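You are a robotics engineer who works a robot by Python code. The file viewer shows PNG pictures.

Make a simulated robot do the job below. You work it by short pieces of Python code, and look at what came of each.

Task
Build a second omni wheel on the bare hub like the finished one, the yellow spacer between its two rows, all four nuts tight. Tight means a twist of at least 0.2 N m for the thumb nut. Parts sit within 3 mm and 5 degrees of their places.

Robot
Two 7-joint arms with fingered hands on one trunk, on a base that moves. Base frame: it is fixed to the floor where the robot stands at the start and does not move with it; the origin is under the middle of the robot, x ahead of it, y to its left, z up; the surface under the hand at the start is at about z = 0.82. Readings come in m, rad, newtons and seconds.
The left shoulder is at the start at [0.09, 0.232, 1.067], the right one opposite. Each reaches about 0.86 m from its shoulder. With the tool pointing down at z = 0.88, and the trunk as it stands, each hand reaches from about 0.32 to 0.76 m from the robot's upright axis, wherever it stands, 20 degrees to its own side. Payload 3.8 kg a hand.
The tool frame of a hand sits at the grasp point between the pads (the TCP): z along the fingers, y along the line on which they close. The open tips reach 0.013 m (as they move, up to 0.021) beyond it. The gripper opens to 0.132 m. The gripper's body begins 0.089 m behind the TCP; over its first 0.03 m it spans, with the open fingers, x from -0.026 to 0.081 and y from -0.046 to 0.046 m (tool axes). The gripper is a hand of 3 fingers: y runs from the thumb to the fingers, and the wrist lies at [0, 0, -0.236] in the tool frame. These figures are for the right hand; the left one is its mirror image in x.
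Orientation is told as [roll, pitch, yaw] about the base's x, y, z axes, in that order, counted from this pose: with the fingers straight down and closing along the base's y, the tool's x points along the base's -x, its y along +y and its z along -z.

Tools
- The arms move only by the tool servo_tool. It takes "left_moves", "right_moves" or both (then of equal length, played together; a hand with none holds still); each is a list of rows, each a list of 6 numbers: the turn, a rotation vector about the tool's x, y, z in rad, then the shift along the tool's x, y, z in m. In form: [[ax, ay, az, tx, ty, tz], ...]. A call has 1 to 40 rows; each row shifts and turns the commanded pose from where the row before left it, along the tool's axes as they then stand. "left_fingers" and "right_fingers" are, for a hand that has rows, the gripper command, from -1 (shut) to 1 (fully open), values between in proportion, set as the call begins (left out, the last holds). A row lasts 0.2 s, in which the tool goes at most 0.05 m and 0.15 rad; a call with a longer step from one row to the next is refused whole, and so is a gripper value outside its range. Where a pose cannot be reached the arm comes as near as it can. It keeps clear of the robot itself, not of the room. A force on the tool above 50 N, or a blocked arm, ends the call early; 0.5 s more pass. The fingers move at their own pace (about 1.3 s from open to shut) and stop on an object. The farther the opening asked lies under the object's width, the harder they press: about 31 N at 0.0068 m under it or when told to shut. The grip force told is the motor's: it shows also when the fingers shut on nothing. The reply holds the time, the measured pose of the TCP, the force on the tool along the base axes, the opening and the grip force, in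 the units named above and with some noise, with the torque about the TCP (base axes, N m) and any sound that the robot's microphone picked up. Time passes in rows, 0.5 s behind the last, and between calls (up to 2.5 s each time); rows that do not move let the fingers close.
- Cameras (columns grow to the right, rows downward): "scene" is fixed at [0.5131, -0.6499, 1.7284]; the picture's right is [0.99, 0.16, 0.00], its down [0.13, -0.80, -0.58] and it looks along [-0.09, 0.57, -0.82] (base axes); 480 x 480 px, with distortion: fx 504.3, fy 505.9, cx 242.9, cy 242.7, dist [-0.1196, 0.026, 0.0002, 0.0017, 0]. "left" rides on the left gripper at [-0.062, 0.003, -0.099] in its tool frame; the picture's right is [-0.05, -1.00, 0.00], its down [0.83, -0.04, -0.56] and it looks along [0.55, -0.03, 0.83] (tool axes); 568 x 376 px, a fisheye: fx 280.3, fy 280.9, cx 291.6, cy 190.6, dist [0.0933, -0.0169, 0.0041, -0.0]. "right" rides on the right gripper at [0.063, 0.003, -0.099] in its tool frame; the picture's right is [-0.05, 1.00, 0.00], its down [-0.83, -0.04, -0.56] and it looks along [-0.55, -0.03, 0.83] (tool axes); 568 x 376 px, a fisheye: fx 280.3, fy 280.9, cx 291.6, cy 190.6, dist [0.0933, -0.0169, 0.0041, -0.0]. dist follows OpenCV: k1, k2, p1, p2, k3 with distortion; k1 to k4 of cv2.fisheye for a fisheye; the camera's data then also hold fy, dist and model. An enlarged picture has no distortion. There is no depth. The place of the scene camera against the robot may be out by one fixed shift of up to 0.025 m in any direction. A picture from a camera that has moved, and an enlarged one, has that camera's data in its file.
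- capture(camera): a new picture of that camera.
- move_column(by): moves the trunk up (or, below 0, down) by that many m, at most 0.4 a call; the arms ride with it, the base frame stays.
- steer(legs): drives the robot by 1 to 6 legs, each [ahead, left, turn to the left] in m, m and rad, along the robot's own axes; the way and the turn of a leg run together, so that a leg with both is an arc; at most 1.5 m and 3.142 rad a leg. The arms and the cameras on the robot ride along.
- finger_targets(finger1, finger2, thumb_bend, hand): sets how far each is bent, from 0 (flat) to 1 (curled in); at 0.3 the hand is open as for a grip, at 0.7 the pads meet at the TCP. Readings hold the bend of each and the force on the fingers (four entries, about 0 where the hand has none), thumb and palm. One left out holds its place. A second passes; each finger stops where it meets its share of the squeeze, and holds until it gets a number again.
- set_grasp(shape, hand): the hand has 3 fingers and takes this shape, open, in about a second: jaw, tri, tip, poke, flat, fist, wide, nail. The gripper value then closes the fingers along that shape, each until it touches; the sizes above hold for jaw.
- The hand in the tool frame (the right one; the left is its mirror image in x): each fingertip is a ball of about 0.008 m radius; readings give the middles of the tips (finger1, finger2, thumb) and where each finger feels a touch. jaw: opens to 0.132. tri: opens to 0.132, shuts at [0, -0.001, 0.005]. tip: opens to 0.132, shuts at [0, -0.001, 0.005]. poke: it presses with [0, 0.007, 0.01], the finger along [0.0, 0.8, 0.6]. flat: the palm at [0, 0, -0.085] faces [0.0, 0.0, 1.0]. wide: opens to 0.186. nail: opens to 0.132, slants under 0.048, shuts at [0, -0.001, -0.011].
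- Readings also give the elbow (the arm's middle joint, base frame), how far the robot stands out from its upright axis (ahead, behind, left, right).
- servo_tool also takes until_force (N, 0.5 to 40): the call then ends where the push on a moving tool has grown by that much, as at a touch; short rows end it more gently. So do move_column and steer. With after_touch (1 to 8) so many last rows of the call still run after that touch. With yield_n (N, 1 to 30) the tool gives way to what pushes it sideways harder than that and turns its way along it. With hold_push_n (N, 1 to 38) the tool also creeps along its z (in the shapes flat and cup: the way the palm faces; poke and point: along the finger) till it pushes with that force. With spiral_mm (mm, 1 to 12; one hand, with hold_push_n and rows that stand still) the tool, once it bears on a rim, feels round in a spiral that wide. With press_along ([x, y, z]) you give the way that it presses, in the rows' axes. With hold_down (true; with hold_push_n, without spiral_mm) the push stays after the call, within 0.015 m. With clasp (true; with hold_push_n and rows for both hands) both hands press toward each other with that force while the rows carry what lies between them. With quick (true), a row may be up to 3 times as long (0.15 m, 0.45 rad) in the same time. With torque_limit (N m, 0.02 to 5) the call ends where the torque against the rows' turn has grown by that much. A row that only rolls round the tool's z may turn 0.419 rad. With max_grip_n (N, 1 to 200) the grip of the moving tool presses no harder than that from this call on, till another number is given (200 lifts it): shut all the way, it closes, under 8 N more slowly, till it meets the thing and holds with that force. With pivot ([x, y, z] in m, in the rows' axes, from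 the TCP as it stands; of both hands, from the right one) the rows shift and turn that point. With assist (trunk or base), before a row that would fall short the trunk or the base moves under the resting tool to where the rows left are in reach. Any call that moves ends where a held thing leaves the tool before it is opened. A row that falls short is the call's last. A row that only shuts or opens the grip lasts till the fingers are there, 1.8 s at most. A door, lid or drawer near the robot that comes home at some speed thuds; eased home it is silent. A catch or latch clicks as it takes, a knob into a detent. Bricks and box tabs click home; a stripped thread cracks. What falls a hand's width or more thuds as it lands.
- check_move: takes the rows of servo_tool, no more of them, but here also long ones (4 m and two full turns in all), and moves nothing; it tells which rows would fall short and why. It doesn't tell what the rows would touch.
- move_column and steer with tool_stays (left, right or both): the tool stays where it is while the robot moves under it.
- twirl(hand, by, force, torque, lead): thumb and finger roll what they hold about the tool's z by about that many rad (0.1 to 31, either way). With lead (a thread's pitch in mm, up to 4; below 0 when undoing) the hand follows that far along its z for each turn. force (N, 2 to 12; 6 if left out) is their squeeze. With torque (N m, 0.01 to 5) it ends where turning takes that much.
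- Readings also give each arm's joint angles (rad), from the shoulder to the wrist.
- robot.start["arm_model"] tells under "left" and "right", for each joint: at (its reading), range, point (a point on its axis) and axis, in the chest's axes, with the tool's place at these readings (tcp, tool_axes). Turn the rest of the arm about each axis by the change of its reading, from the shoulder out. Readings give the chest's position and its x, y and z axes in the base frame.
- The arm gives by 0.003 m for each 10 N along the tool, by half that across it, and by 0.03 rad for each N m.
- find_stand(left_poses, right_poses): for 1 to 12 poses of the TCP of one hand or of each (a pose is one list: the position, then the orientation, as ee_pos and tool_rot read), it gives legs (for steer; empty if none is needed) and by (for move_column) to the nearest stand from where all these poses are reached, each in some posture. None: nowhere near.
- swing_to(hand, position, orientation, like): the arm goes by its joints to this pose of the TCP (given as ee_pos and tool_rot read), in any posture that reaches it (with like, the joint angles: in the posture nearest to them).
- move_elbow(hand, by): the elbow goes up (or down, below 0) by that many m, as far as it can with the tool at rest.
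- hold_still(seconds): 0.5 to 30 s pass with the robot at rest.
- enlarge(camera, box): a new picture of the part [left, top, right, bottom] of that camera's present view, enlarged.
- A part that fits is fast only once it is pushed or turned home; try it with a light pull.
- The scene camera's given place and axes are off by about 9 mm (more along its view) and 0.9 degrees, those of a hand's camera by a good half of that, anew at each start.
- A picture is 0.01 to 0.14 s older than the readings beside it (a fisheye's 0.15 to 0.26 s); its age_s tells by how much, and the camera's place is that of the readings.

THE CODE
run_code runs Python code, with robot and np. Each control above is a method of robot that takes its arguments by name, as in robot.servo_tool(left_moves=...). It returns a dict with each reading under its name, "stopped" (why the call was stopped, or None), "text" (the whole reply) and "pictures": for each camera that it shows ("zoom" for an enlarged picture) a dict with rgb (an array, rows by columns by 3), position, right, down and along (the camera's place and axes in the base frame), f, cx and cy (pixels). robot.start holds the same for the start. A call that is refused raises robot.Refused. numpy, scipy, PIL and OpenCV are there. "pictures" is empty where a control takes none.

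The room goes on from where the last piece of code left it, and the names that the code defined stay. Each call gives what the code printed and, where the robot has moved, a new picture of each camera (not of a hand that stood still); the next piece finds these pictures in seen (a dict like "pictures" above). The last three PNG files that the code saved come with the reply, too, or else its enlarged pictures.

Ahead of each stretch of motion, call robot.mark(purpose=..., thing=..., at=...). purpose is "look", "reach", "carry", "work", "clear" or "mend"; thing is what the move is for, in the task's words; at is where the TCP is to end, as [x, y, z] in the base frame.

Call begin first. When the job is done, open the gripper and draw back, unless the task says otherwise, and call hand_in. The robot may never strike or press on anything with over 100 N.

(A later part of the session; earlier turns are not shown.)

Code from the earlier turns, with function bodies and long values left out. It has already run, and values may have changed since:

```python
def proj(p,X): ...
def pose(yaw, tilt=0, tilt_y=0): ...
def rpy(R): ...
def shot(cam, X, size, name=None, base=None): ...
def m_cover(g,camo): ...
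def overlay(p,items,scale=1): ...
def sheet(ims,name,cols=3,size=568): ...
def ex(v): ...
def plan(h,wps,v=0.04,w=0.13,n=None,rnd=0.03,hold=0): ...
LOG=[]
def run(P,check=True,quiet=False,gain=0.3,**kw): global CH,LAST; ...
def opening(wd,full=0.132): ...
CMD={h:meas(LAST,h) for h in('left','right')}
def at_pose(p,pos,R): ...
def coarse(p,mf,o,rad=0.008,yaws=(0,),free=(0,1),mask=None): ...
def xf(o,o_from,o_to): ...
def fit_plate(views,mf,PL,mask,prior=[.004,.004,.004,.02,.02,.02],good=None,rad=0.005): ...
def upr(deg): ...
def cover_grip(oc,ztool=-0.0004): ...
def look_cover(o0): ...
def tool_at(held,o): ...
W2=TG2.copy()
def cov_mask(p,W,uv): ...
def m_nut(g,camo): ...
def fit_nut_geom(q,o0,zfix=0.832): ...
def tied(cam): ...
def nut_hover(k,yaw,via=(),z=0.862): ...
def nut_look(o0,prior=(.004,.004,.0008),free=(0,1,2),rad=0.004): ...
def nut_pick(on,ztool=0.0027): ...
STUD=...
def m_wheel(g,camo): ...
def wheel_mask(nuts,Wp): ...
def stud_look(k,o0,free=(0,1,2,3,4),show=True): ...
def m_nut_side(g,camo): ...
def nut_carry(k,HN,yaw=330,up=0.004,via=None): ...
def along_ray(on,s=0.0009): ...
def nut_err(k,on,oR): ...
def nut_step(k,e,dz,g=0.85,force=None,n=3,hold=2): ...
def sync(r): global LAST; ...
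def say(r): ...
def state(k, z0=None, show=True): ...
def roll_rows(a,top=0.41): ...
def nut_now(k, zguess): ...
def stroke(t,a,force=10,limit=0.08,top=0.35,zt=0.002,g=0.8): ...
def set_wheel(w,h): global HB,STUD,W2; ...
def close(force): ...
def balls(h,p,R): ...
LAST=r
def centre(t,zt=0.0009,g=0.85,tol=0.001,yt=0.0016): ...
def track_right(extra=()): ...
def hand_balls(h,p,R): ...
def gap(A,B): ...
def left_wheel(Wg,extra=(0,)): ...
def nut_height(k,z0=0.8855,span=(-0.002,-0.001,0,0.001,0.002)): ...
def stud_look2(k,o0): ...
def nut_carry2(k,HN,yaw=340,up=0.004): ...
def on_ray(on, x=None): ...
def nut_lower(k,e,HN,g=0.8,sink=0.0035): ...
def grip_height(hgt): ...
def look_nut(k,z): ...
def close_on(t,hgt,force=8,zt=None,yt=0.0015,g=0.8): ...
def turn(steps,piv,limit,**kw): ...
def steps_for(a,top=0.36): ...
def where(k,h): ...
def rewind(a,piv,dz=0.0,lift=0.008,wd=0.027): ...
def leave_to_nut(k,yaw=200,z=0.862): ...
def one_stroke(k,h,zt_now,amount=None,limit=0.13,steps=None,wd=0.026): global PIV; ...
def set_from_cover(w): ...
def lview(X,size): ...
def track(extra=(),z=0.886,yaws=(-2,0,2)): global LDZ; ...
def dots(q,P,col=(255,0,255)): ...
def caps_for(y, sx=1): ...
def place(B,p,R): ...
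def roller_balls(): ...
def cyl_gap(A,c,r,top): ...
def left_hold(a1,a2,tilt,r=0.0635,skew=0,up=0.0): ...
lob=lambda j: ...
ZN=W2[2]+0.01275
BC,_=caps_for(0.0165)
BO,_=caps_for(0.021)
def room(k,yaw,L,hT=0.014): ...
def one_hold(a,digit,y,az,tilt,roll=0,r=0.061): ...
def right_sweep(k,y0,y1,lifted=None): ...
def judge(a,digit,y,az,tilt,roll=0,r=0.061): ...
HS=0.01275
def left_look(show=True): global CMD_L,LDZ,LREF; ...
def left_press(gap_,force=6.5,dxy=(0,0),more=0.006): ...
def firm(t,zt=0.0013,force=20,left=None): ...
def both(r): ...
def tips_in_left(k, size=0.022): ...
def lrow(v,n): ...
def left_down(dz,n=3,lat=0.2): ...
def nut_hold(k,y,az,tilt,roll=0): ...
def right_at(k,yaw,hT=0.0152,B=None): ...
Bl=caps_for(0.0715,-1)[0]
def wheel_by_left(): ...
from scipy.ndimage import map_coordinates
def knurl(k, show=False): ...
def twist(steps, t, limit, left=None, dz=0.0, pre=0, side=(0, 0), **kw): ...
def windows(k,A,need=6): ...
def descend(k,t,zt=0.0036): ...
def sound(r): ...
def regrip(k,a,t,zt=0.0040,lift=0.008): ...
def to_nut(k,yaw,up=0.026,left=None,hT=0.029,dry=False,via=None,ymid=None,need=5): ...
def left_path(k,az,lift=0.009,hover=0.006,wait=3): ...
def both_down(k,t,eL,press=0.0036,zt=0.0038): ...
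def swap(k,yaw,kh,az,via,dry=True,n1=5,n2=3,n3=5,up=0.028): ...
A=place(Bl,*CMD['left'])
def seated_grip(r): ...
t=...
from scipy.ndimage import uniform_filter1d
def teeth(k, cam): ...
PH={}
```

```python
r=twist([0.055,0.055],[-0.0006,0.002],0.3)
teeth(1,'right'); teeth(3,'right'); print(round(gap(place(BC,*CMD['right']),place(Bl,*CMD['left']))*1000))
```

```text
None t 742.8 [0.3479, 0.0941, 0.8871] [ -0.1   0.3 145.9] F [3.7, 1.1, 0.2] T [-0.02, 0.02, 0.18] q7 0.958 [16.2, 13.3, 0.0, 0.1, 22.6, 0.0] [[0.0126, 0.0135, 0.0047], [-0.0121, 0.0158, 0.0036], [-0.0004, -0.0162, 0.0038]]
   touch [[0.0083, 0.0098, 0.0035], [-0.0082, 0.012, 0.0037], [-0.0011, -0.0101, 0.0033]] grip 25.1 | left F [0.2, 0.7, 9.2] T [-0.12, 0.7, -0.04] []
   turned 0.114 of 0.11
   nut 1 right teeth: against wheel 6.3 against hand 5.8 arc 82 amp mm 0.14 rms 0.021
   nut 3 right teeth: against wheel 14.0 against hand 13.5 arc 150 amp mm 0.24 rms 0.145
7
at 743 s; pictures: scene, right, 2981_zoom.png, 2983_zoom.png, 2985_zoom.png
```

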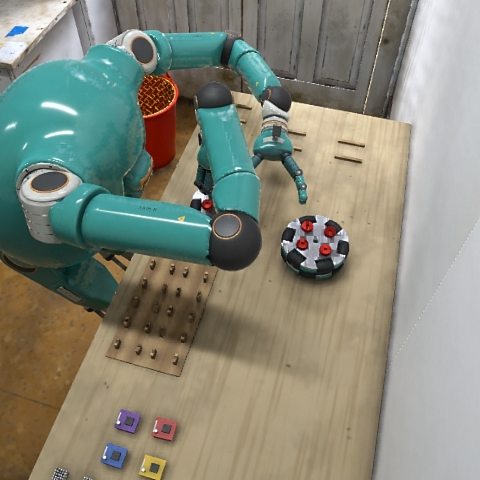

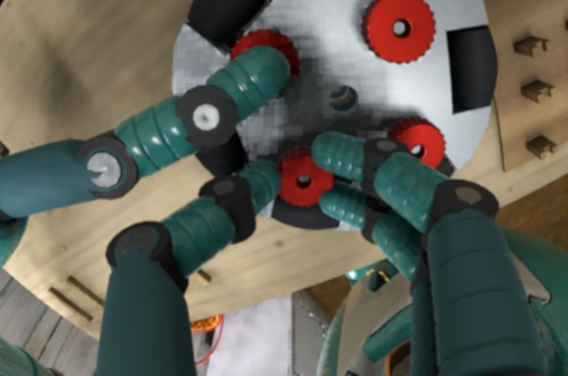

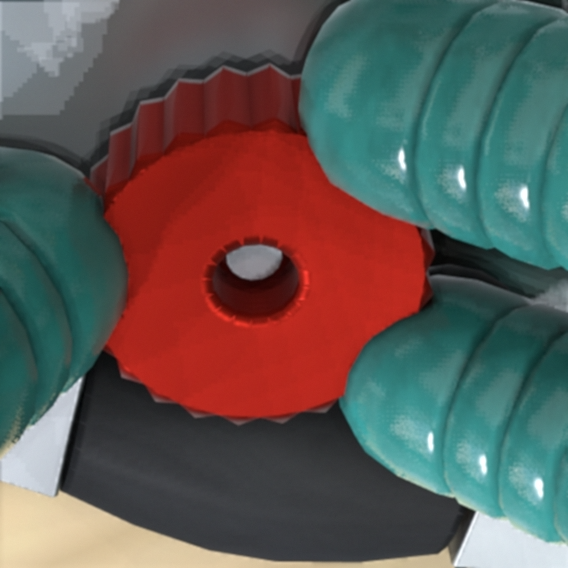

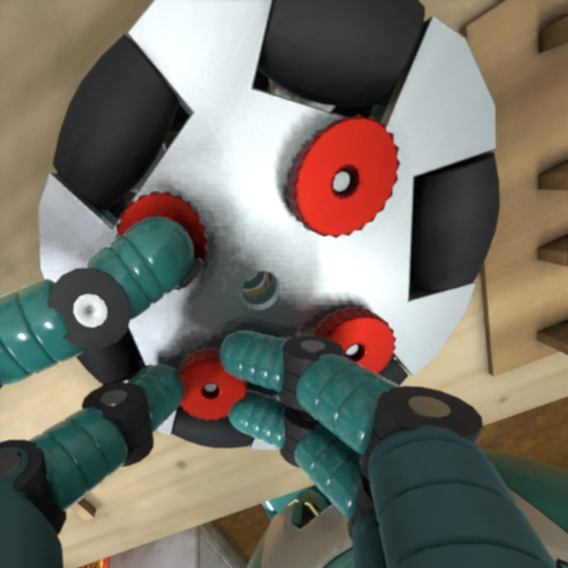

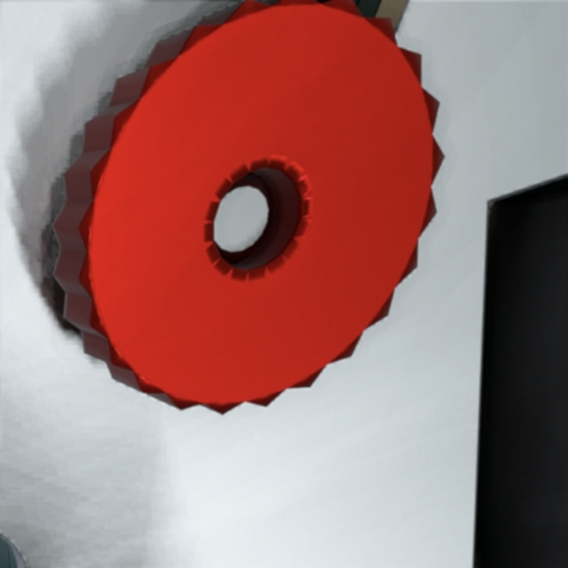

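```python
t=where(1,HS)
t=regrip(1,np.radians(41),t,zt=0.0034); a0=teeth(1,'right')
if seated_grip(LAST):
    r=twist([0.07]+[0.11]*5+[0.07],[-0.0006,0.0018],0.30,pre=3,max_grip_n=28,right_fingers=opening(0.006))
    print('sound',sound(r)); im=wheel_by_left(); t=where(1,HS); a1=teeth(1,'right'); print(round(gap(place(BC,*CMD['right']),place(Bl,*CMD['left']))*1000)); sheet([im],'a.png',1)
```

```text
nut in tool [-1.86  1.9   2.05] off stud [-0.09  0.61] [(106, 274, 0.31)] [(29, 92, 1.1)]
None t 745.7 [0.3441, 0.0955, 0.8882] [   0.    -0.2 -173.3] F [-0.1, 0.0, -0.1] T [-0.01, -0.01, 0.01] q7 0.265 [0.1, 0.0, 0.1, 0.1, 0.0, 0.0] [[0.0116, 0.0212, 0.0048], [-0.013, 0.0197, 0.005], [-0.0005, -0.0222, 0.0036]]
   touch None grip 0.1 | left F [1.1, 1.0, 8.7] T [-0.07, 0.65, -0.01] []
  nut in tool [1.05 2.4  3.67] off stud [-0.21  0.05] [(95, 274, 0.28)] [(35, 92, 1.29)]
None t 746.7 [0.3446, 0.0952, 0.8858] [   0.1   -0.2 -173.3] F [-0.9, -0.5, 0.3] T [0.01, 0.0, 0.02] q7 0.26 [1.9, 1.3, 0.0, 0.1, 2.9, 0.0] [[0.0122, 0.0181, 0.005], [-0.0121, 0.0175, 0.0052], [0.0002, -0.0166, 0.0026]]
None t 746.7 [0.3446, 0.0952, 0.8858] [   0.1   -0.2 -173.3] F [-0.9, -0.5, 0.3] T [0.01, 0.0, 0.02] q7 0.26 [1.9, 1.3, 0.0, 0.1, 2.9, 0.0] [[0.0122, 0.0181, 0.005], [-0.0121, 0.0175, 0.0052], [0.0002, -0.0166, 0.0026]]
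   touch [[0.0079, 0.0129, 0.0056], [-0.0076, 0.0121, 0.005], [0.0013, -0.0103, 0.0031]] grip 5.9 | left F [-0.3, 1.1, 8.2] T [-0.12, 0.64, -0.08] []
  nut in tool [0.29 2.3  1.76] off stud [-0.24  0.21] [(97, 274, 0.3)] [(37, 92, 1.2)]
sound True
   nut 1 right teeth: against wheel 8.2 against hand 12.4 arc 91 amp mm 0.16 rms 0.067
stopped in row 8 (right hand): the torque grew by the amount asked; the commanded pose is now the measured one t 749.5 [0.3465, 0.0945, 0.8858] [ -0.1   0.2 166.4] F [1.4, 0.6, 0.4] T [-0.03, 0.01, 0.22] q7 0.606 [15.7, 14.6, 0.0, 0.0, 25.8, 0.0] [[0.0122, 0.0145, 0.0042], [-0.0115, 0.0164, 0.0047], [0.0002, -0.016, 0.0032]]
   touch [[0.0084, 0.0113, 0.0036], [-0.009, 0.0118, 0.0044], [0.0003, -0.0097, 0.003]] grip 27.6 | left F [0.8, 0.6, 0.8] T [-0.02, 0.08, 0.03] []
   turned 0.354 of 0.69
sound True
   left camera: wheel moved mm [-14.1 -20. ] deg -19.47 tilt [-0.51 -0.06] [(90, 274, 0.21)]
  nut in tool [-1.85  1.95  1.4 ] off stud [-0.18  0.29] [(101, 274, 0.41)] [(37, 92, 0.91)]
   nut 1 right teeth: against wheel 6.7 against hand 0.6 arc 84 amp mm 0.12 rms 0.024
20
at 750 s; pictures: scene, right, a.png
```

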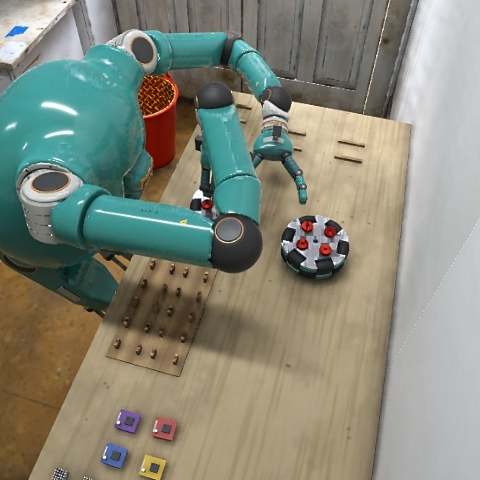

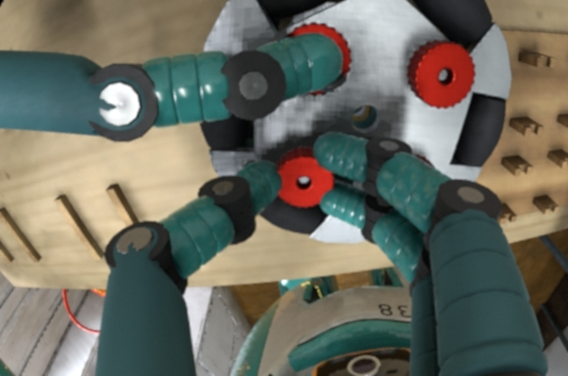

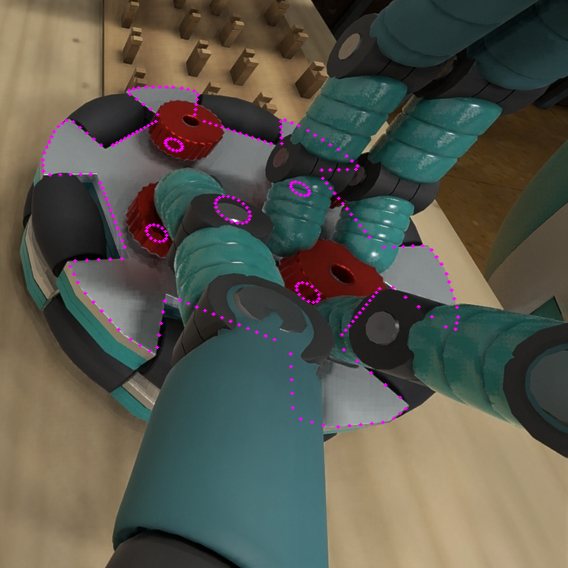

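```python
left_look(); RB=roller_balls(); A=place(Bl,*CMD['left'])
print({int(y):(round(gap(right_at(3,y),A)*1000),round(gap(right_at(3,y),RB)*1000+1.5)) for y in range(70,141,10)})
r=to_nut(3,116,via=(0.338,0.042),ymid=150,need=8)
if r is not None:
    track_right(); t=where(3,HS); tw,im=left_look(); eL=tw-np.r_[STUD[0][:2],ZN+0.0075]; print('thumb - nut 0',np.round(eL*1000,1)); teeth(3,'right'); teeth(1,'right'); sheet([im],'a.png',1)
```

```text
wheel seen off [ 0.2 -0.1 -0.8] [-0.48 -0.05 -0.01] [(95, 274, 0.22)] | thumb r 35.0 angle 26.6 over cover 13.2
{70: (26, 1), 80: (30, 2), 90: (29, 3), 100: (24, 4), 110: (18, 4), 120: (13, 5), 130: (8, 7), 140: (3, 8)}
to the left hand [19, 19, 21, 23, 25, 23, 19, 17, 18, 21, 20, 20, 20]
to the nuts [1, 2, 12, 14, 16, 18, 17, 15, 14, 13, 7, 7, 7]
None t 752.9 [0.3746, 0.0321, 0.9022] [ -0.1   0.  115.6] F [0.0, -1.4, 0.0] T [0.0, -0.01, 0.02] q7 1.321 [0.1, 0.0, 0.0, 0.0, 0.0, 0.1] [[0.0124, 0.0211, 0.0055], [-0.0124, 0.021, 0.0051], [-0.0003, -0.0219, 0.0033]]
   touch None grip 0.1 | left F [1.3, -0.1, 1.5] T [0.0, 0.13, -0.03] []
wheel moved mm [-13.27 -20.37] deg -19.38 z 0.12 [-0.44 -0.18] [(111, 274, 0.24)]
  nut in tool [ 0.44 -0.37 17.18] off stud [-0.09  0.38] [(110, 274, 0.22)] [(36, 92, 1.45)]
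wheel seen off [-1.1  0.4 -0.1] [-0.2   0.04  0.12] [(102, 274, 0.17)] | thumb r 35.1 angle 26.4 over cover 12.5
thumb - nut 0 [1.  0.9 0.2]
   nut 3 right teeth: against wheel 14.4 against hand 14.0 arc 150 amp mm 0.19 rms 0.04
   nut 1 right teeth: against wheel 8.5 against hand 8.1 arc 150 amp mm 0.12 rms 0.053
at 753 s; pictures: scene, right, a.png
```

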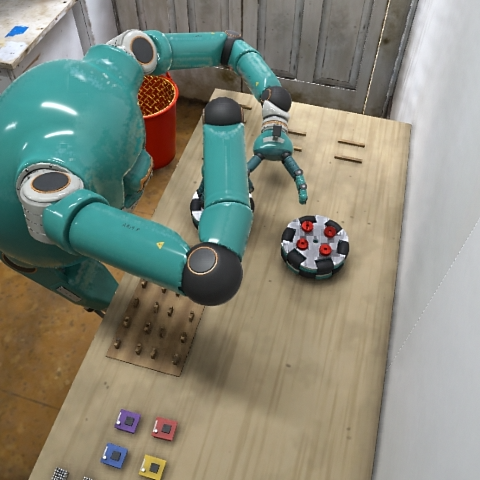

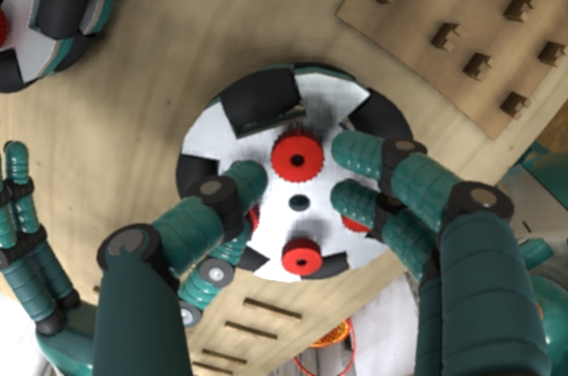

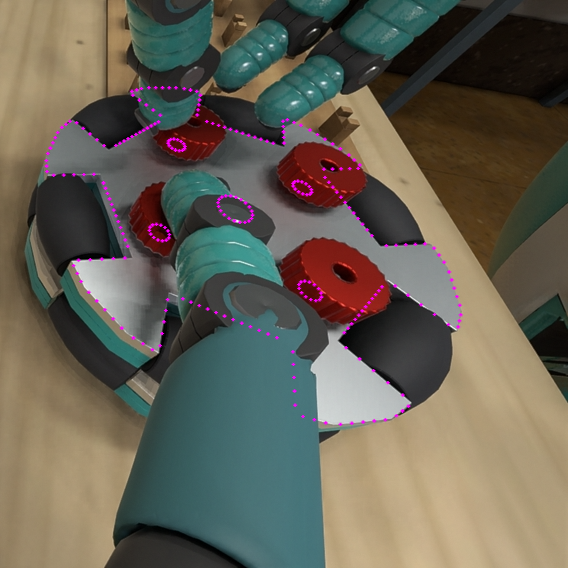

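```python
t=both_down(3,t,eL*[0,0,0],press=0.004,zt=0.004)
if abs(LAST['right_contact_force'][2])<3 and LAST['left_finger forces'][4]>3:
    r=close_on(t,HS,8,zt=0.0028); both(r); t=where(3,HS); a0=teeth(3,'right')
    if seated_grip(LAST):
        r=twist([0.07]+[0.11]*5+[0.07],[-0.0005,0.0018],0.29,pre=3,max_grip_n=28,right_fingers=opening(0.006))
        print('sound',sound(r)); im=wheel_by_left(); t=where(3,HS); a1=teeth(3,'right'); sheet([im],'a.png',1)
```

```text
None t 753.9 [0.3766, 0.0339, 0.8892] [ -0.1   0.  115.7] F [0.5, 0.3, 0.5] T [-0.01, 0.01, 0.0] q7 1.311 [0.1, 0.0, 0.0, 0.0, 0.0, 0.0] [[0.0124, 0.0211, 0.0055], [-0.0124, 0.021, 0.0051], [-0.0003, -0.0219, 0.0033]]
   touch None grip 0.1 | left F [0.9, -0.2, 6.8] T [-0.08, 0.52, 0.07] []
   left thumb 7.2
  nut in tool [-0.01  1.8   3.35] off stud [-0.08  0.35] [(112, 274, 0.31)] [(35, 92, 1.32)]
None t 755.4 [0.3769, 0.0339, 0.8889] [ -0.1   0.  115.7] F [0.7, -0.2, -0.2] T [-0.02, 0.0, -0.01] q7 1.309 [3.4, 2.7, 0.1, 0.0, 6.9, 0.0] [[0.0116, 0.0172, 0.0047], [-0.0121, 0.0161, 0.0052], [0.0001, -0.0167, 0.0046]]
None t 755.4 [0.3769, 0.0339, 0.8889] [ -0.1   0.  115.7] F [0.7, -0.2, -0.2] T [-0.02, 0.0, -0.01] q7 1.309 [3.4, 2.7, 0.1, 0.0, 6.9, 0.0] [[0.0116, 0.0172, 0.0047], [-0.0121, 0.0161, 0.0052], [0.0001, -0.0167, 0.0046]]
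   touch [[0.0072, 0.0129, 0.0048], [-0.0071, 0.0119, 0.0052], [0.0007, -0.0097, 0.0035]] grip 8.4 | left F [1.0, 1.9, 7.3] T [-0.06, 0.54, -0.07] []
  nut in tool [0.07 2.39 2.6 ] off stud [-0.1   0.36] [(111, 274, 0.26)] [(28, 92, 1.37)]
   nut 3 right teeth: against wheel 14.5 against hand 14.0 arc 84 amp mm 0.16 rms 0.027
stopped in row 9 (right hand): the torque grew by the amount asked; the commanded pose is now the measured one t 758.1 [0.3777, 0.0304, 0.8882] [ 0.2 -0.1 88.1] F [-0.1, -0.3, -0.6] T [0.06, -0.01, 0.13] q7 1.784 [14.1, 15.3, 0.1, 0.1, 24.8, 0.0] [[0.013, 0.0143, 0.0055], [-0.0121, 0.0171, 0.0046], [-0.0002, -0.0156, 0.003]]
   touch [[0.0073, 0.011, 0.0049], [-0.0097, 0.0123, 0.0051], [-0.0003, -0.0085, 0.0028]] grip 28.2 | left F [0.8, 0.2, 1.9] T [0.02, 0.09, 0.02] []
   turned 0.482 of 0.69
sound True
   left camera: wheel moved mm [-13.9 -20.6] deg -20.02 tilt [-0.25 -0.06] [(83, 274, 0.18)]
  nut in tool [-2.31  2.54  2.86] off stud [0.11 0.56] [(95, 274, 0.28)] [(26, 92, 1.16)]
   nut 3 right teeth: against wheel 2.2 against hand 14.7 arc 83 amp mm 0.14 rms 0.03
at 758 s; pictures: scene, right, left, a.png
```

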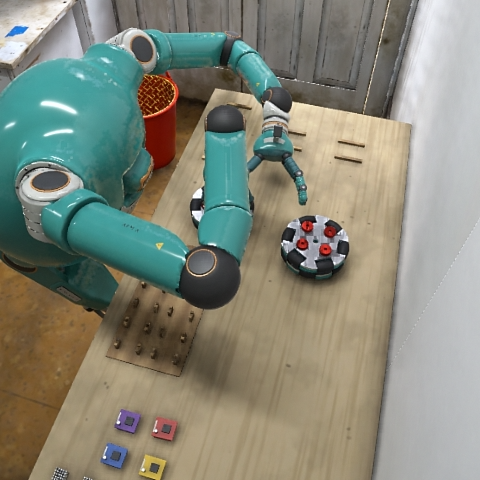

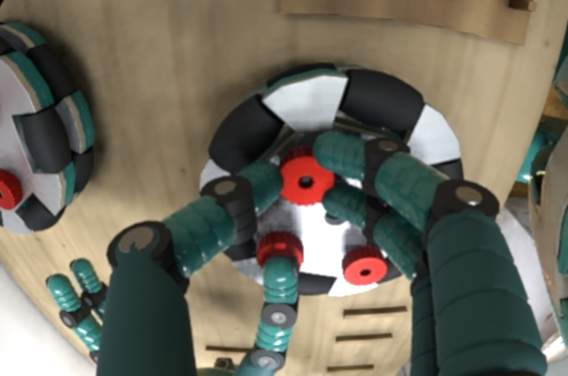

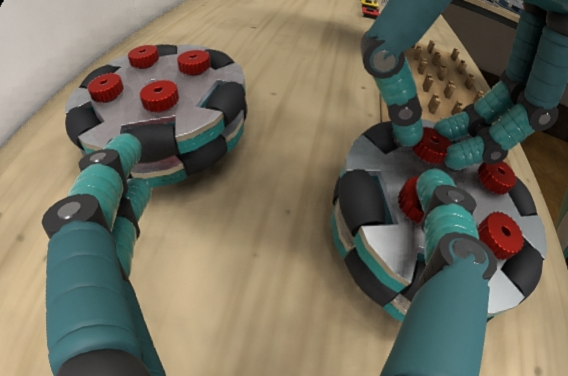

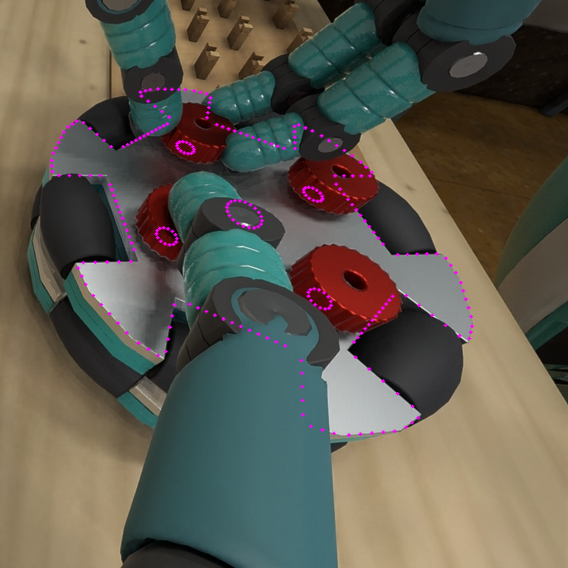

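```python
left_look(); RB=roller_balls(); A=place(Bl,*CMD['left'])
print({int(y):(round(gap(right_at(2,y),A)*1000),round(gap(right_at(2,y),RB)*1000+1.5)) for y in range(150,231,10)})
r=to_nut(2,203,via=(0.345,0.03),need=8)
if r is not None:
    track_right(); t=where(2,HS); tw,im=left_look(); eL=tw-np.r_[STUD[0][:2],ZN+0.0075]; print('thumb - nut 0',np.round(eL*1000,1)); [teeth(k,'right') for k in (2,3,1)]; sheet([im],'a.png',1)
```

```text
wheel seen off [-0.5 -0.  -2.8] [-0.25 -0.08 -0.03] [(87, 274, 0.18)] | thumb r 35.1 angle 26.8 over cover 12.6
{150: (25, 1), 160: (30, 2), 170: (36, 5), 180: (41, 7), 190: (47, 7), 200: (46, 6), 210: (42, 4), 220: (37, 4), 230: (31, 3)}
to the left hand [32, 31, 33, 33, 31, 28, 26, 26, 26, 28, 29, 31, 35, 40, 44, 48, 48, 44, 43, 43, 43]
to the nuts [1, 2, 13, 16, 17, 17, 18, 20, 20, 22, 23, 22, 20, 19, 19, 18, 17, 12, 7, 7, 7]
None t 763.1 [0.3278, 0.051, 0.9008] [   0.2   -0.1 -157.4] F [-0.7, 0.4, 0.0] T [0.01, -0.01, 0.01] q7 0.014 [0.0, 0.0, 0.1, 0.0, 0.0, 0.0] [[0.0126, 0.0211, 0.0049], [-0.012, 0.0212, 0.0047], [-0.0006, -0.0212, 0.0034]]
   touch None grip 0.0 | left F [-0.6, -0.3, 0.6] T [0.04, 0.07, 0.04] []
wheel moved mm [-14.1 -19.3] deg -20.11 z 0.46 [ 0.18 -0.24] [(113, 274, 0.3)]
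  nut in tool [ 0.21  2.18 15.57] off stud [-0.19  0.04] [(113, 274, 0.33)] [(41, 92, 1.07)]
wheel seen off [-0.6 -0.5 -2.7] [-0.19  0.18 -0.04] [(107, 274, 0.17)] | thumb r 35.3 angle 26.0 over cover 12.7
thumb - nut 0 [1.1 1.1 0.5]
   nut 2 right teeth: against wheel 6.1 against hand 8.0 arc 150 amp mm 0.15 rms 0.054
   nut 3 right teeth: against wheel 2.9 against hand 4.9 arc 150 amp mm 0.2 rms 0.044
   nut 1 right teeth: against wheel 7.6 against hand 9.5 arc 150 amp mm 0.19 rms 0.077
at 763 s; pictures: scene, right, a.png
```

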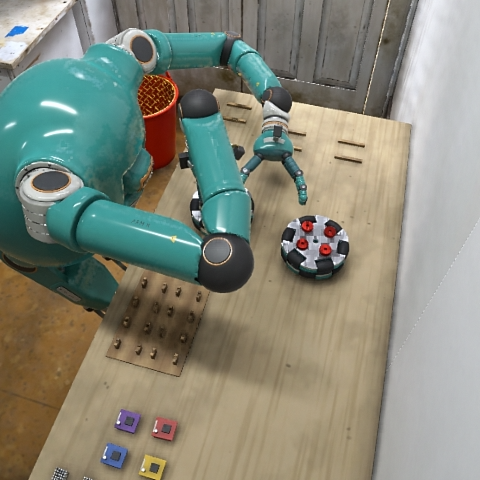

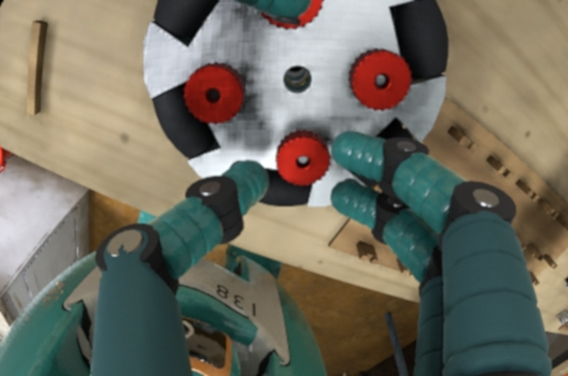

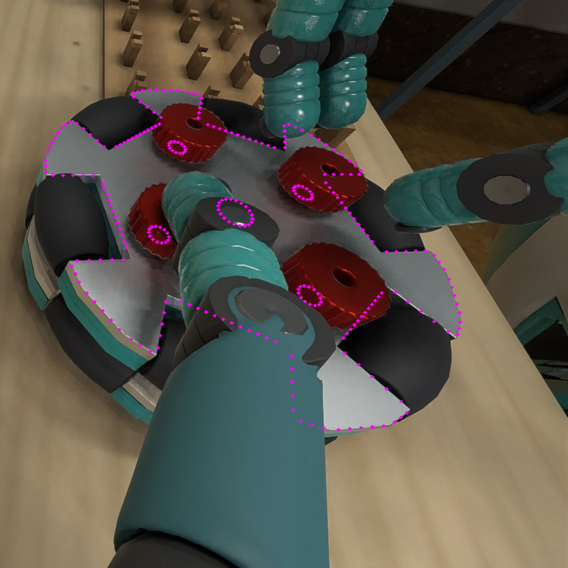

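```python
import inspect
t=both_down(2,t,eL*[0,0,0],press=0.004,zt=0.004)
print(t)
```

```text
None t 764.4 [0.327, 0.0505, 0.8899] [   0.2   -0.1 -157.5] F [0.2, -0.4, 0.2] T [-0.02, -0.02, 0.03] q7 0.012 [0.0, 0.0, 0.0, 0.1, 0.0, 0.1] [[0.0126, 0.0211, 0.0049], [-0.012, 0.0212, 0.0047], [-0.0006, -0.0212, 0.0034]]
   touch None grip 0.0 | left F [0.5, -0.1, 6.8] T [-0.05, 0.45, -0.02] []
   left thumb 5.6
  nut in tool [0.05 1.29 4.38] off stud [-0.25 -0.09] [(104, 274, 0.35)] [(44, 92, 1.09)]
[0.0001 0.0013 0.0044]
at 764 s; pictures: scene, right, 3091_zoom.png, 3093_zoom.png
```

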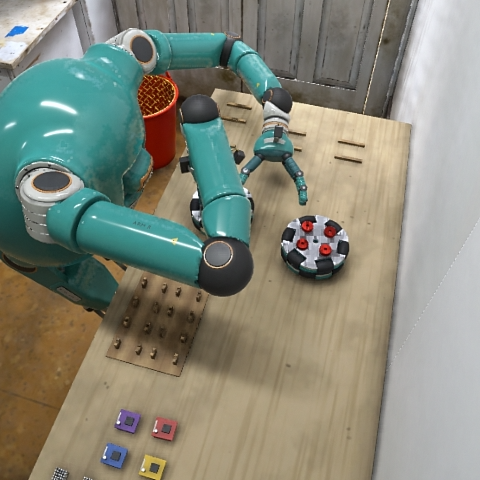

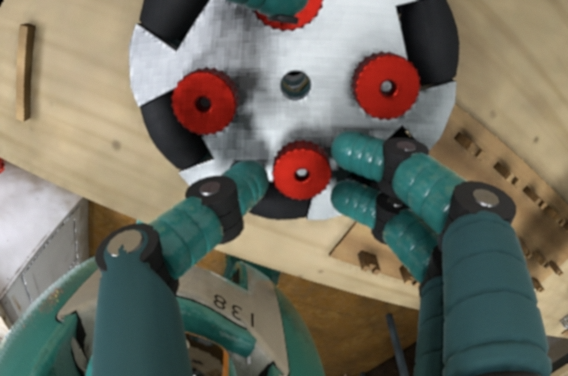

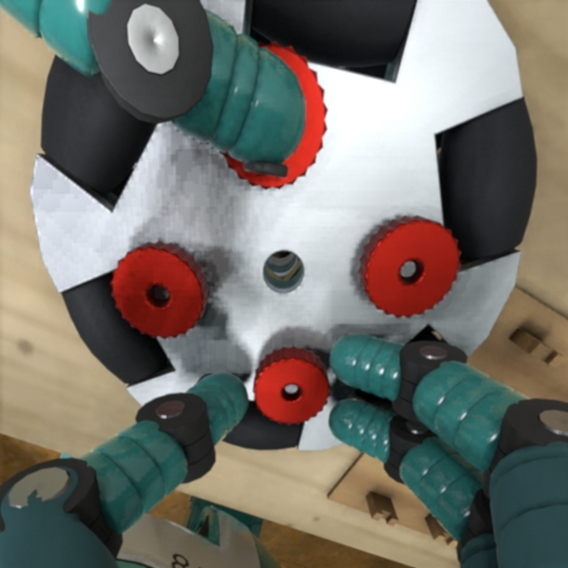

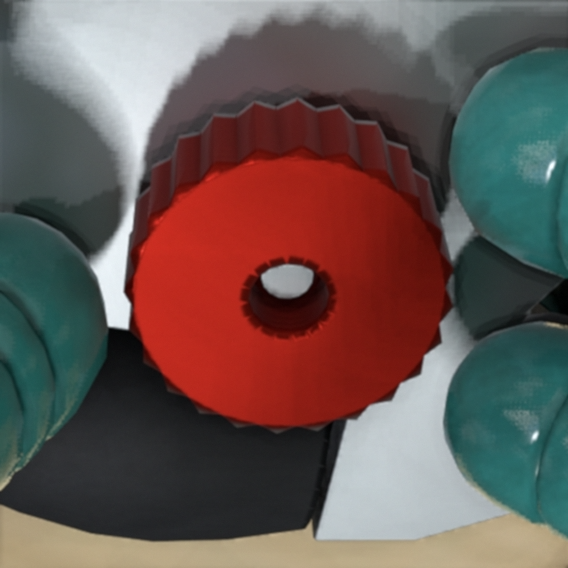

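```python
r=close_on(t,HS,8,zt=0.0028); both(r); t=where(2,HS); print('seated',seated_grip(r)); ph0=teeth(2,'right')
```

```text
None t 765.5 [0.3276, 0.0518, 0.8884] [   0.2   -0.1 -157.5] F [-0.7, 1.4, 0.7] T [0.0, -0.01, -0.02] q7 0.01 [2.1, 2.6, 0.0, 0.0, 6.0, 0.0] [[0.0109, 0.0169, 0.0051], [-0.0118, 0.0156, 0.0054], [0.0001, -0.0169, 0.0042]]
None t 765.5 [0.3276, 0.0518, 0.8884] [   0.2   -0.1 -157.5] F [-0.7, 1.4, 0.7] T [0.0, -0.01, -0.02] q7 0.01 [2.1, 2.6, 0.0, 0.0, 6.0, 0.0] [[0.0109, 0.0169, 0.0051], [-0.0118, 0.0156, 0.0054], [0.0001, -0.0169, 0.0042]]
   touch [[0.0077, 0.011, 0.0053], [-0.0084, 0.0109, 0.005], [-0.0011, -0.011, 0.0045]] grip 7.4 | left F [-0.5, 0.0, 5.6] T [-0.03, 0.44, 0.0] []
  nut in tool [-0.56  1.22  2.57] off stud [-0.25 -0.  ] [(107, 274, 0.31)] [(38, 92, 0.99)]
seated True
   nut 2 right teeth: against wheel 6.4 against hand 8.4 arc 93 amp mm 0.12 rms 0.029
at 765 s; pictures: scene, right, 3099_zoom.png, 3101_zoom.png, 3103_zoom.png
```

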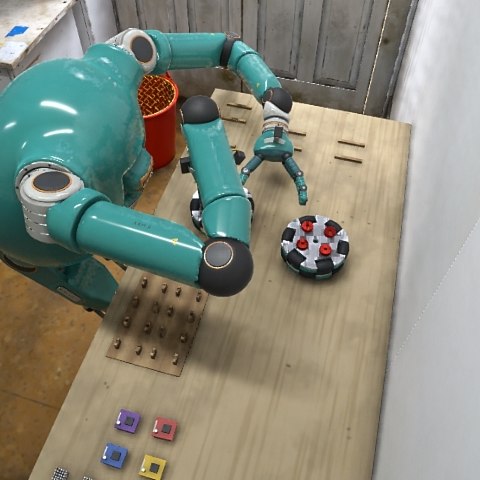

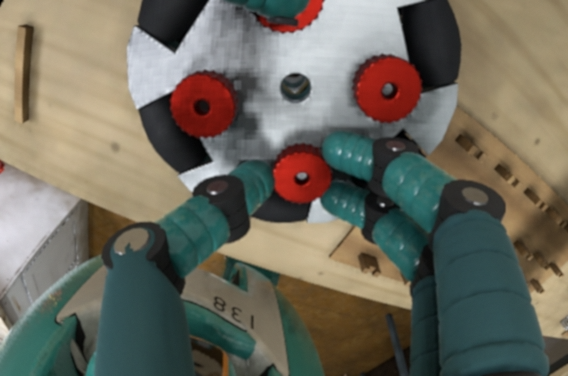

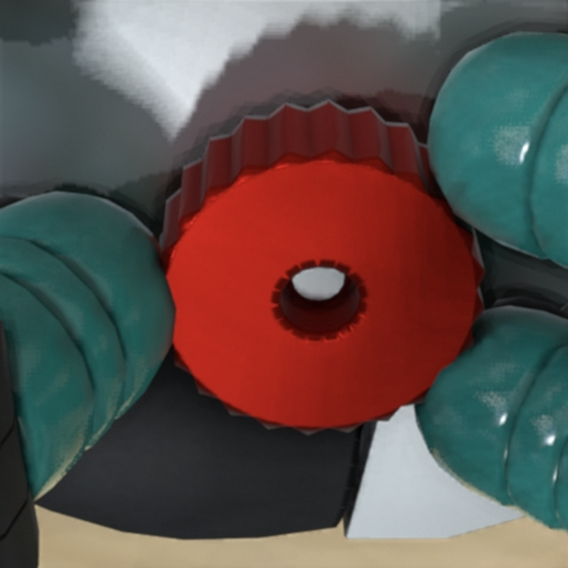

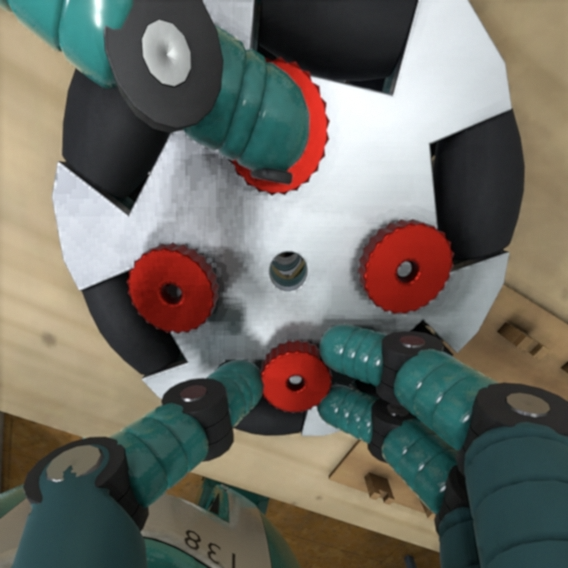

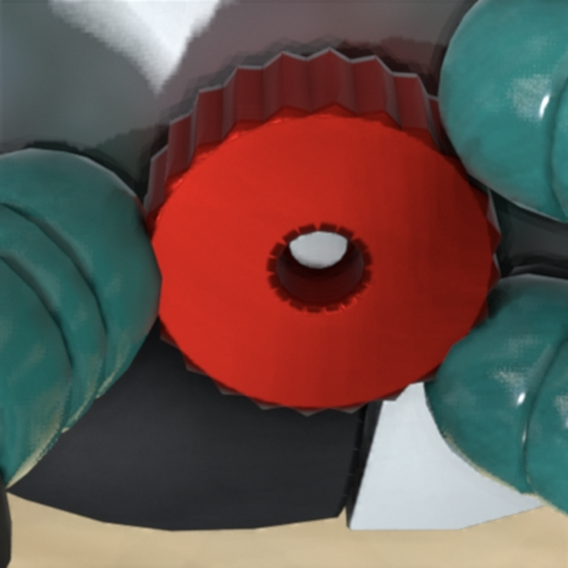

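```python
r=twist([0.07]+[0.11]*5+[0.07],[-0.0005,0.0018],0.29,pre=3,left=[0,0,-0.001],max_grip_n=28,right_fingers=opening(0.006))
print(r['text'])
im=wheel_by_left(); ph1=teeth(2,'right')
```

```text
stopped in row 9 (right hand): the torque grew by the amount asked; the commanded pose is now the measured one t 768.4 [0.3292, 0.0505, 0.8876] [  0.1   0.1 176.6] F [0.4, 0.2, -0.4] T [-0.03, -0.01, 0.19] q7 0.454 [19.2, 13.7, 0.0, 0.0, 26.5, 0.1] [[0.0119, 0.0148, 0.0042], [-0.0115, 0.0154, 0.0053], [-0.0003, -0.0158, 0.0032]]
   touch [[0.0085, 0.0105, 0.0038], [-0.008, 0.0116, 0.0051], [0.0009, -0.0097, 0.0019]] grip 27.9 | left F [-0.5, -0.6, 0.5] T [-0.01, 0.09, 0.01] []
   turned 0.451 of 0.69
time: 768.4
left_ee_pos: [0.4644, 0.087, 0.8889]
left_tool_rot: [-0.183, -1.253, -1.327]
left_contact_force: [-0.5, -0.6, 0.5]
left_wrist_torque: [-0.01, 0.09, 0.01]
left_width: 0.1269
left_finger_force: 0.0
left_shape: wide
left_bend: [0.31, 0.31, 0.32]
left_finger forces: [0.0, 0.0, 0.0, 0.1, 1.1, 0.0]
left_fingertips: [[-0.0114, 0.0716, 0.0058], [0.0128, 0.0716, 0.0052], [0.0001, -0.072, 0.0039]]
left_touch: [-, -, [0.0069, -0.0708, 0.0051]]
left_joint angles: [1.143, 1.105, -0.689, 2.091, -1.176, 0.616, -2.281]
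left_elbow: [0.296, 0.5637, 0.9306]
right_ee_pos: [0.3292, 0.0505, 0.8876]
right_tool_rot: [0.001, 0.001, 3.083]
right_contact_force: [0.4, 0.2, -0.4]
right_wrist_torque: [-0.03, -0.01, 0.19]
right_width: 0.018
right_finger_force: 27.9
right_shape: tip
right_bend: [0.67, 0.66, 0.65]
right_finger forces: [19.2, 13.7, 0.0, 0.0, 26.5, 0.1]
right_fingertips: [[0.0119, 0.0148, 0.0042], [-0.0115, 0.0154, 0.0053], [-0.0003, -0.0158, 0.0032]]
right_touch: [[0.0085, 0.0105, 0.0038], [-0.008, 0.0116, 0.0051], [0.0009, -0.0097, 0.0019]]
right_joint angles: [2.0, 0.812, -1.084, 2.321, -1.386, 1.691, 0.454]
right_elbow: [0.4154, -0.2322, 1.0828]
left joints allow a turn about the tool's z of: [0.698, -6.283]
right joints allow a turn about the tool's z of: [2.618, -3.491]
trunk travel left (down, up): [-0.355, 0.127]
robot x, y, heading: [0.0126, 0.0913, -0.003]
stands out: [0.533, 0.28, 0.544, 0.392]
chest position: [0.0585, 0.0927, 1.0537]
chest axes: [[0.8774, -0.0029, -0.4797], [0.0033, 1.0, -0.0001], [0.4797, -0.0015, 0.8774]]
stopped in row 9 (right hand): the torque grew by the amount asked; the commanded pose is now the measured one
   left camera: wheel moved mm [-13.6 -20.2] deg -20.15 tilt [-0.49  0.04] [(99, 274, 0.19)]
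   nut 2 right teeth: against wheel 8.1 against hand 6.0 arc 74 amp mm 0.12 rms 0.019
at 768 s; pictures: scene, right, 3107_zoom.png, 3109_zoom.png, 3111_zoom.png
```

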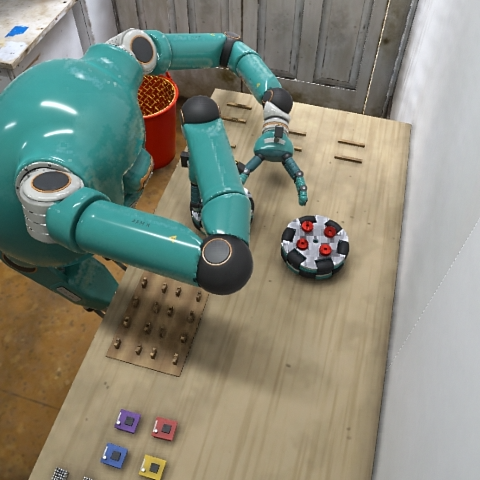

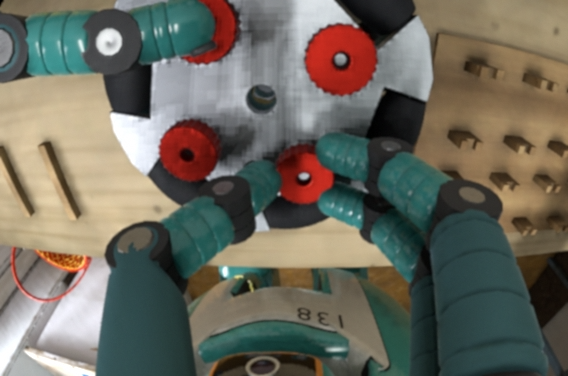

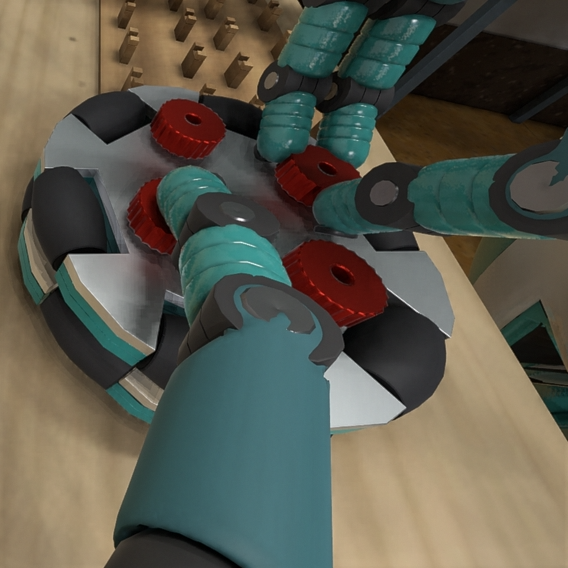

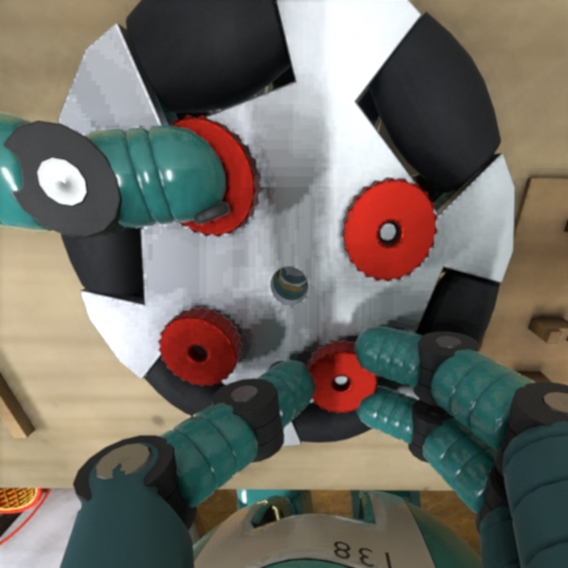

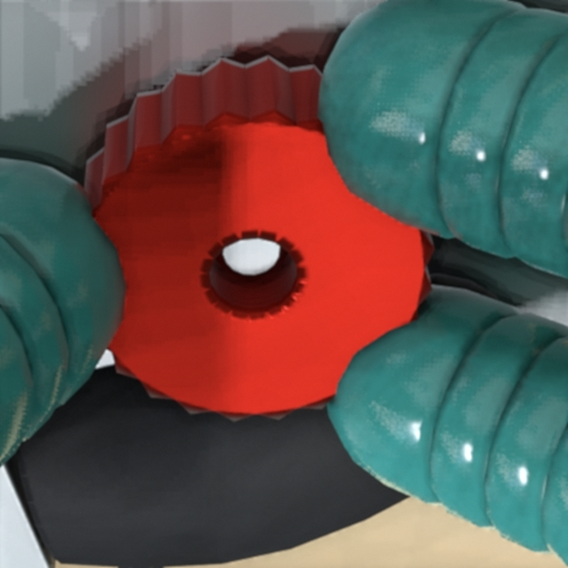

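```python
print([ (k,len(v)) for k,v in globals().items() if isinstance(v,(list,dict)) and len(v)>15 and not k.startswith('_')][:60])
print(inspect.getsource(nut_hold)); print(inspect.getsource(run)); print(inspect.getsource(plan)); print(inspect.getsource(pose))
print(CMD['right'][0],np.degrees(rpy(CMD['right'][1])),W2,STUD)
```

```text
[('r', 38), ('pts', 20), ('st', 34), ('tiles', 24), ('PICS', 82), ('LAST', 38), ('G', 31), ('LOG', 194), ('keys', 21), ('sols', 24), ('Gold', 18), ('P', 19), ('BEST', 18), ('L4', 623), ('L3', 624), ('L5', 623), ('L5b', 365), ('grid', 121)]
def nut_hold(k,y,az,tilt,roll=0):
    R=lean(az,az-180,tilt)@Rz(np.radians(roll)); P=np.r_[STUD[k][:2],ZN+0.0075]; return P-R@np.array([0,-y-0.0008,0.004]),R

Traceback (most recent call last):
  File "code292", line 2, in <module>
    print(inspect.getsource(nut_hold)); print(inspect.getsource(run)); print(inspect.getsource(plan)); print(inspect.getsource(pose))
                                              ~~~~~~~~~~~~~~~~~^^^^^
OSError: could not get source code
at 768 s; pictures: none, as the robot has not moved
```

```python
print(type(LOG[0]), LOG[0] if not isinstance(LOG[0],dict) else list(LOG[0].keys()))
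print(LOG[-1] if not isinstance(LOG[-1],dict) else LOG[-1].get('time'))
print(CMD['right'][0],np.degrees(rpy(CMD['right'][1])),W2,STUD)
```

```text
<class 'tuple'> ('left', 4.9, array([0.3137, 0.2725, 0.95  ]), array([[-0.9135, -0.4067, -0.    ],
       [-0.4067,  0.9135, -0.    ],
       [ 0.    ,  0.    , -1.    ]]), array([0.3104, 0.2725, 0.9499]), array([[-0.9143, -0.405 , -0.0041],
       [-0.405 ,  0.9143, -0.0007],
       [ 0.004 ,  0.001 , -1.    ]]))
('right', 763.1, array([0.3287, 0.0496, 0.9011]), array([[ 0.9205,  0.3907,  0.    ],
       [ 0.3907, -0.9205,  0.    ],
       [ 0.    ,  0.    , -1.    ]]), array([0.3278, 0.051 , 0.9008]), array([[ 0.9232,  0.3844,  0.0002],
       [ 0.3844, -0.9231, -0.0032],
       [-0.001 ,  0.003 , -1.    ]]))
[0.3292 0.0505 0.8876] [  0.0573   0.0573 176.6429] [0.3603 0.0628 0.8721 0.     0.     1.2129] {0: array([0.3908, 0.0771, 0.8813]), 1: array([0.3457, 0.0938, 0.8813]), 2: array([0.3291, 0.0487, 0.8813]), 3: array([0.3742, 0.032 , 0.8813])}
at 768 s; pictures: none, as the robot has not moved
```

```python
for yaw,az in ((190,98),(185,100),(195,96)):
    print(yaw,az); swap(0,yaw,1,az,[STUD[3][:2]+[-0.005,0.0]],dry=True)
# gaps through the turning window at nut 0
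for az in (96,100,104):
    L_=place(Bl,*nut_hold(1,0.0715,az,71))
    print(az,[(y,round(gap(place(BO,np.r_[STUD[0][:2],W2[2]+0.0155]-pose(y)@[0,0.0018,0],pose(y)),L_)*1000)) for y in range(200,119,-10)])
```

```text
190 98
to the left hand [41, 42, 44, 44, 36, 19, 14, 21, 23, 21, 22, 21, 18, 17, 17, 17]
to the nuts [2, 2, 6, 15, 21, 20, 21, 21, 19, 19, 18, 15, 10, 7, 7, 7]
left to the nuts [-1, -1, -1, -1, 5, 9, 9, 5, 4, 4, 4, 4, 4, 4, 4, 4] to the finished wheel 18
not run; every row is in reach
185 100
to the left hand [41, 42, 44, 44, 36, 19, 14, 21, 24, 23, 25, 24, 22, 20, 20, 20]
to the nuts [2, 2, 6, 15, 21, 20, 21, 21, 19, 19, 18, 16, 10, 7, 7, 7]
left to the nuts [-1, -1, -1, -1, 5, 9, 9, 5, 4, 4, 4, 4, 4, 4, 4, 4] to the finished wheel 18
not run; every row is in reach
195 96
to the left hand [41, 42, 44, 42, 35, 19, 14, 21, 23, 20, 20, 19, 15, 14, 14, 14]
to the nuts [2, 2, 7, 17, 20, 20, 21, 21, 20, 19, 18, 16, 10, 7, 7, 7]
left to the nuts [-1, -1, -1, -1, 5, 9, 9, 5, 4, 4, 4, 4, 4, 4, 4, 4] to the finished wheel 18
not run; every row is in reach
96 [(200, 6), (190, 12), (180, 19), (170, 25), (160, 25), (150, 22), (140, 18), (130, 12), (120, 6)]
100 [(200, 8), (190, 14), (180, 21), (170, 26), (160, 25), (150, 22), (140, 18), (130, 12), (120, 6)]
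104 [(200, 11), (190, 17), (180, 22), (170, 28), (160, 25), (150, 22), (140, 18), (130, 12), (120, 6)]
at 768 s; pictures: scene
```

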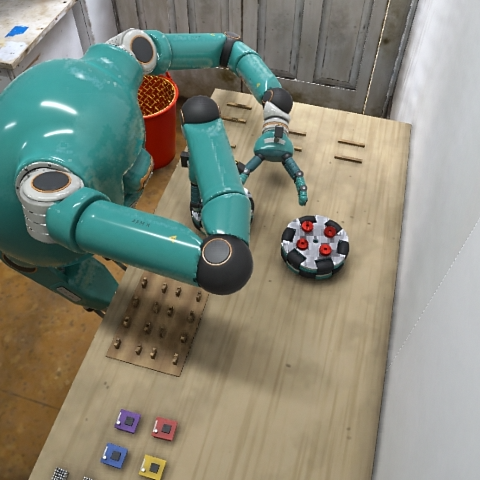

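```python
r=swap(0,185,1,100,[STUD[3][:2]+[-0.005,0.0]],dry=False)
im1=track_right(); t=where(0,HS); tw,im2=left_look(); eL=tw-np.r_[STUD[1][:2],ZN+0.0075]; print(t,eL)
sheet([im1,im2],'a.png',2)
```

```text
to the left hand [41, 42, 44, 44, 36, 19, 14, 21, 24, 23, 25, 24, 22, 20, 20, 20]
to the nuts [2, 2, 6, 15, 21, 20, 21, 21, 19, 19, 18, 16, 10, 7, 7, 7]
left to the nuts [-1, -1, -1, -1, 5, 9, 9, 5, 4, 4, 4, 4, 4, 4, 4, 4] to the finished wheel 18
None t 772.3 [0.3913, 0.0783, 0.9011] [   0.    0. -175.] F [0.4, 0.4, 0.3] T [0.02, 0.0, -0.01] q7 0.103 [0.0, 0.0, 0.1, 0.1, 0.0, 0.0] [[0.0119, 0.0198, 0.0049], [-0.0119, 0.0209, 0.0052], [0.0003, -0.0207, 0.0044]]
   touch None grip 0.0 | left F [-0.2, 0.0, -1.0] T [-0.01, -0.02, 0.01] []
wheel moved mm [-14.64 -20.1 ] deg -20.01 z 0.5 [ 0.02 -0.3 ] [(80, 274, 0.22)]
  nut in tool [-1.31  1.32 15.7 ] off stud [-0.02  0.17] [(88, 274, 0.23)] [(47, 92, 0.95)]
wheel seen off [0.8 0.6 0.3] [-0.03  0.06 -0.27] [(88, 274, 0.25)] | thumb r 35.4 angle 115.8 over cover 18.3
[-0.0013  0.0013  0.0157] [-0.0008  0.0009  0.0061]
at 772 s; pictures: scene, right, left, a.png
```

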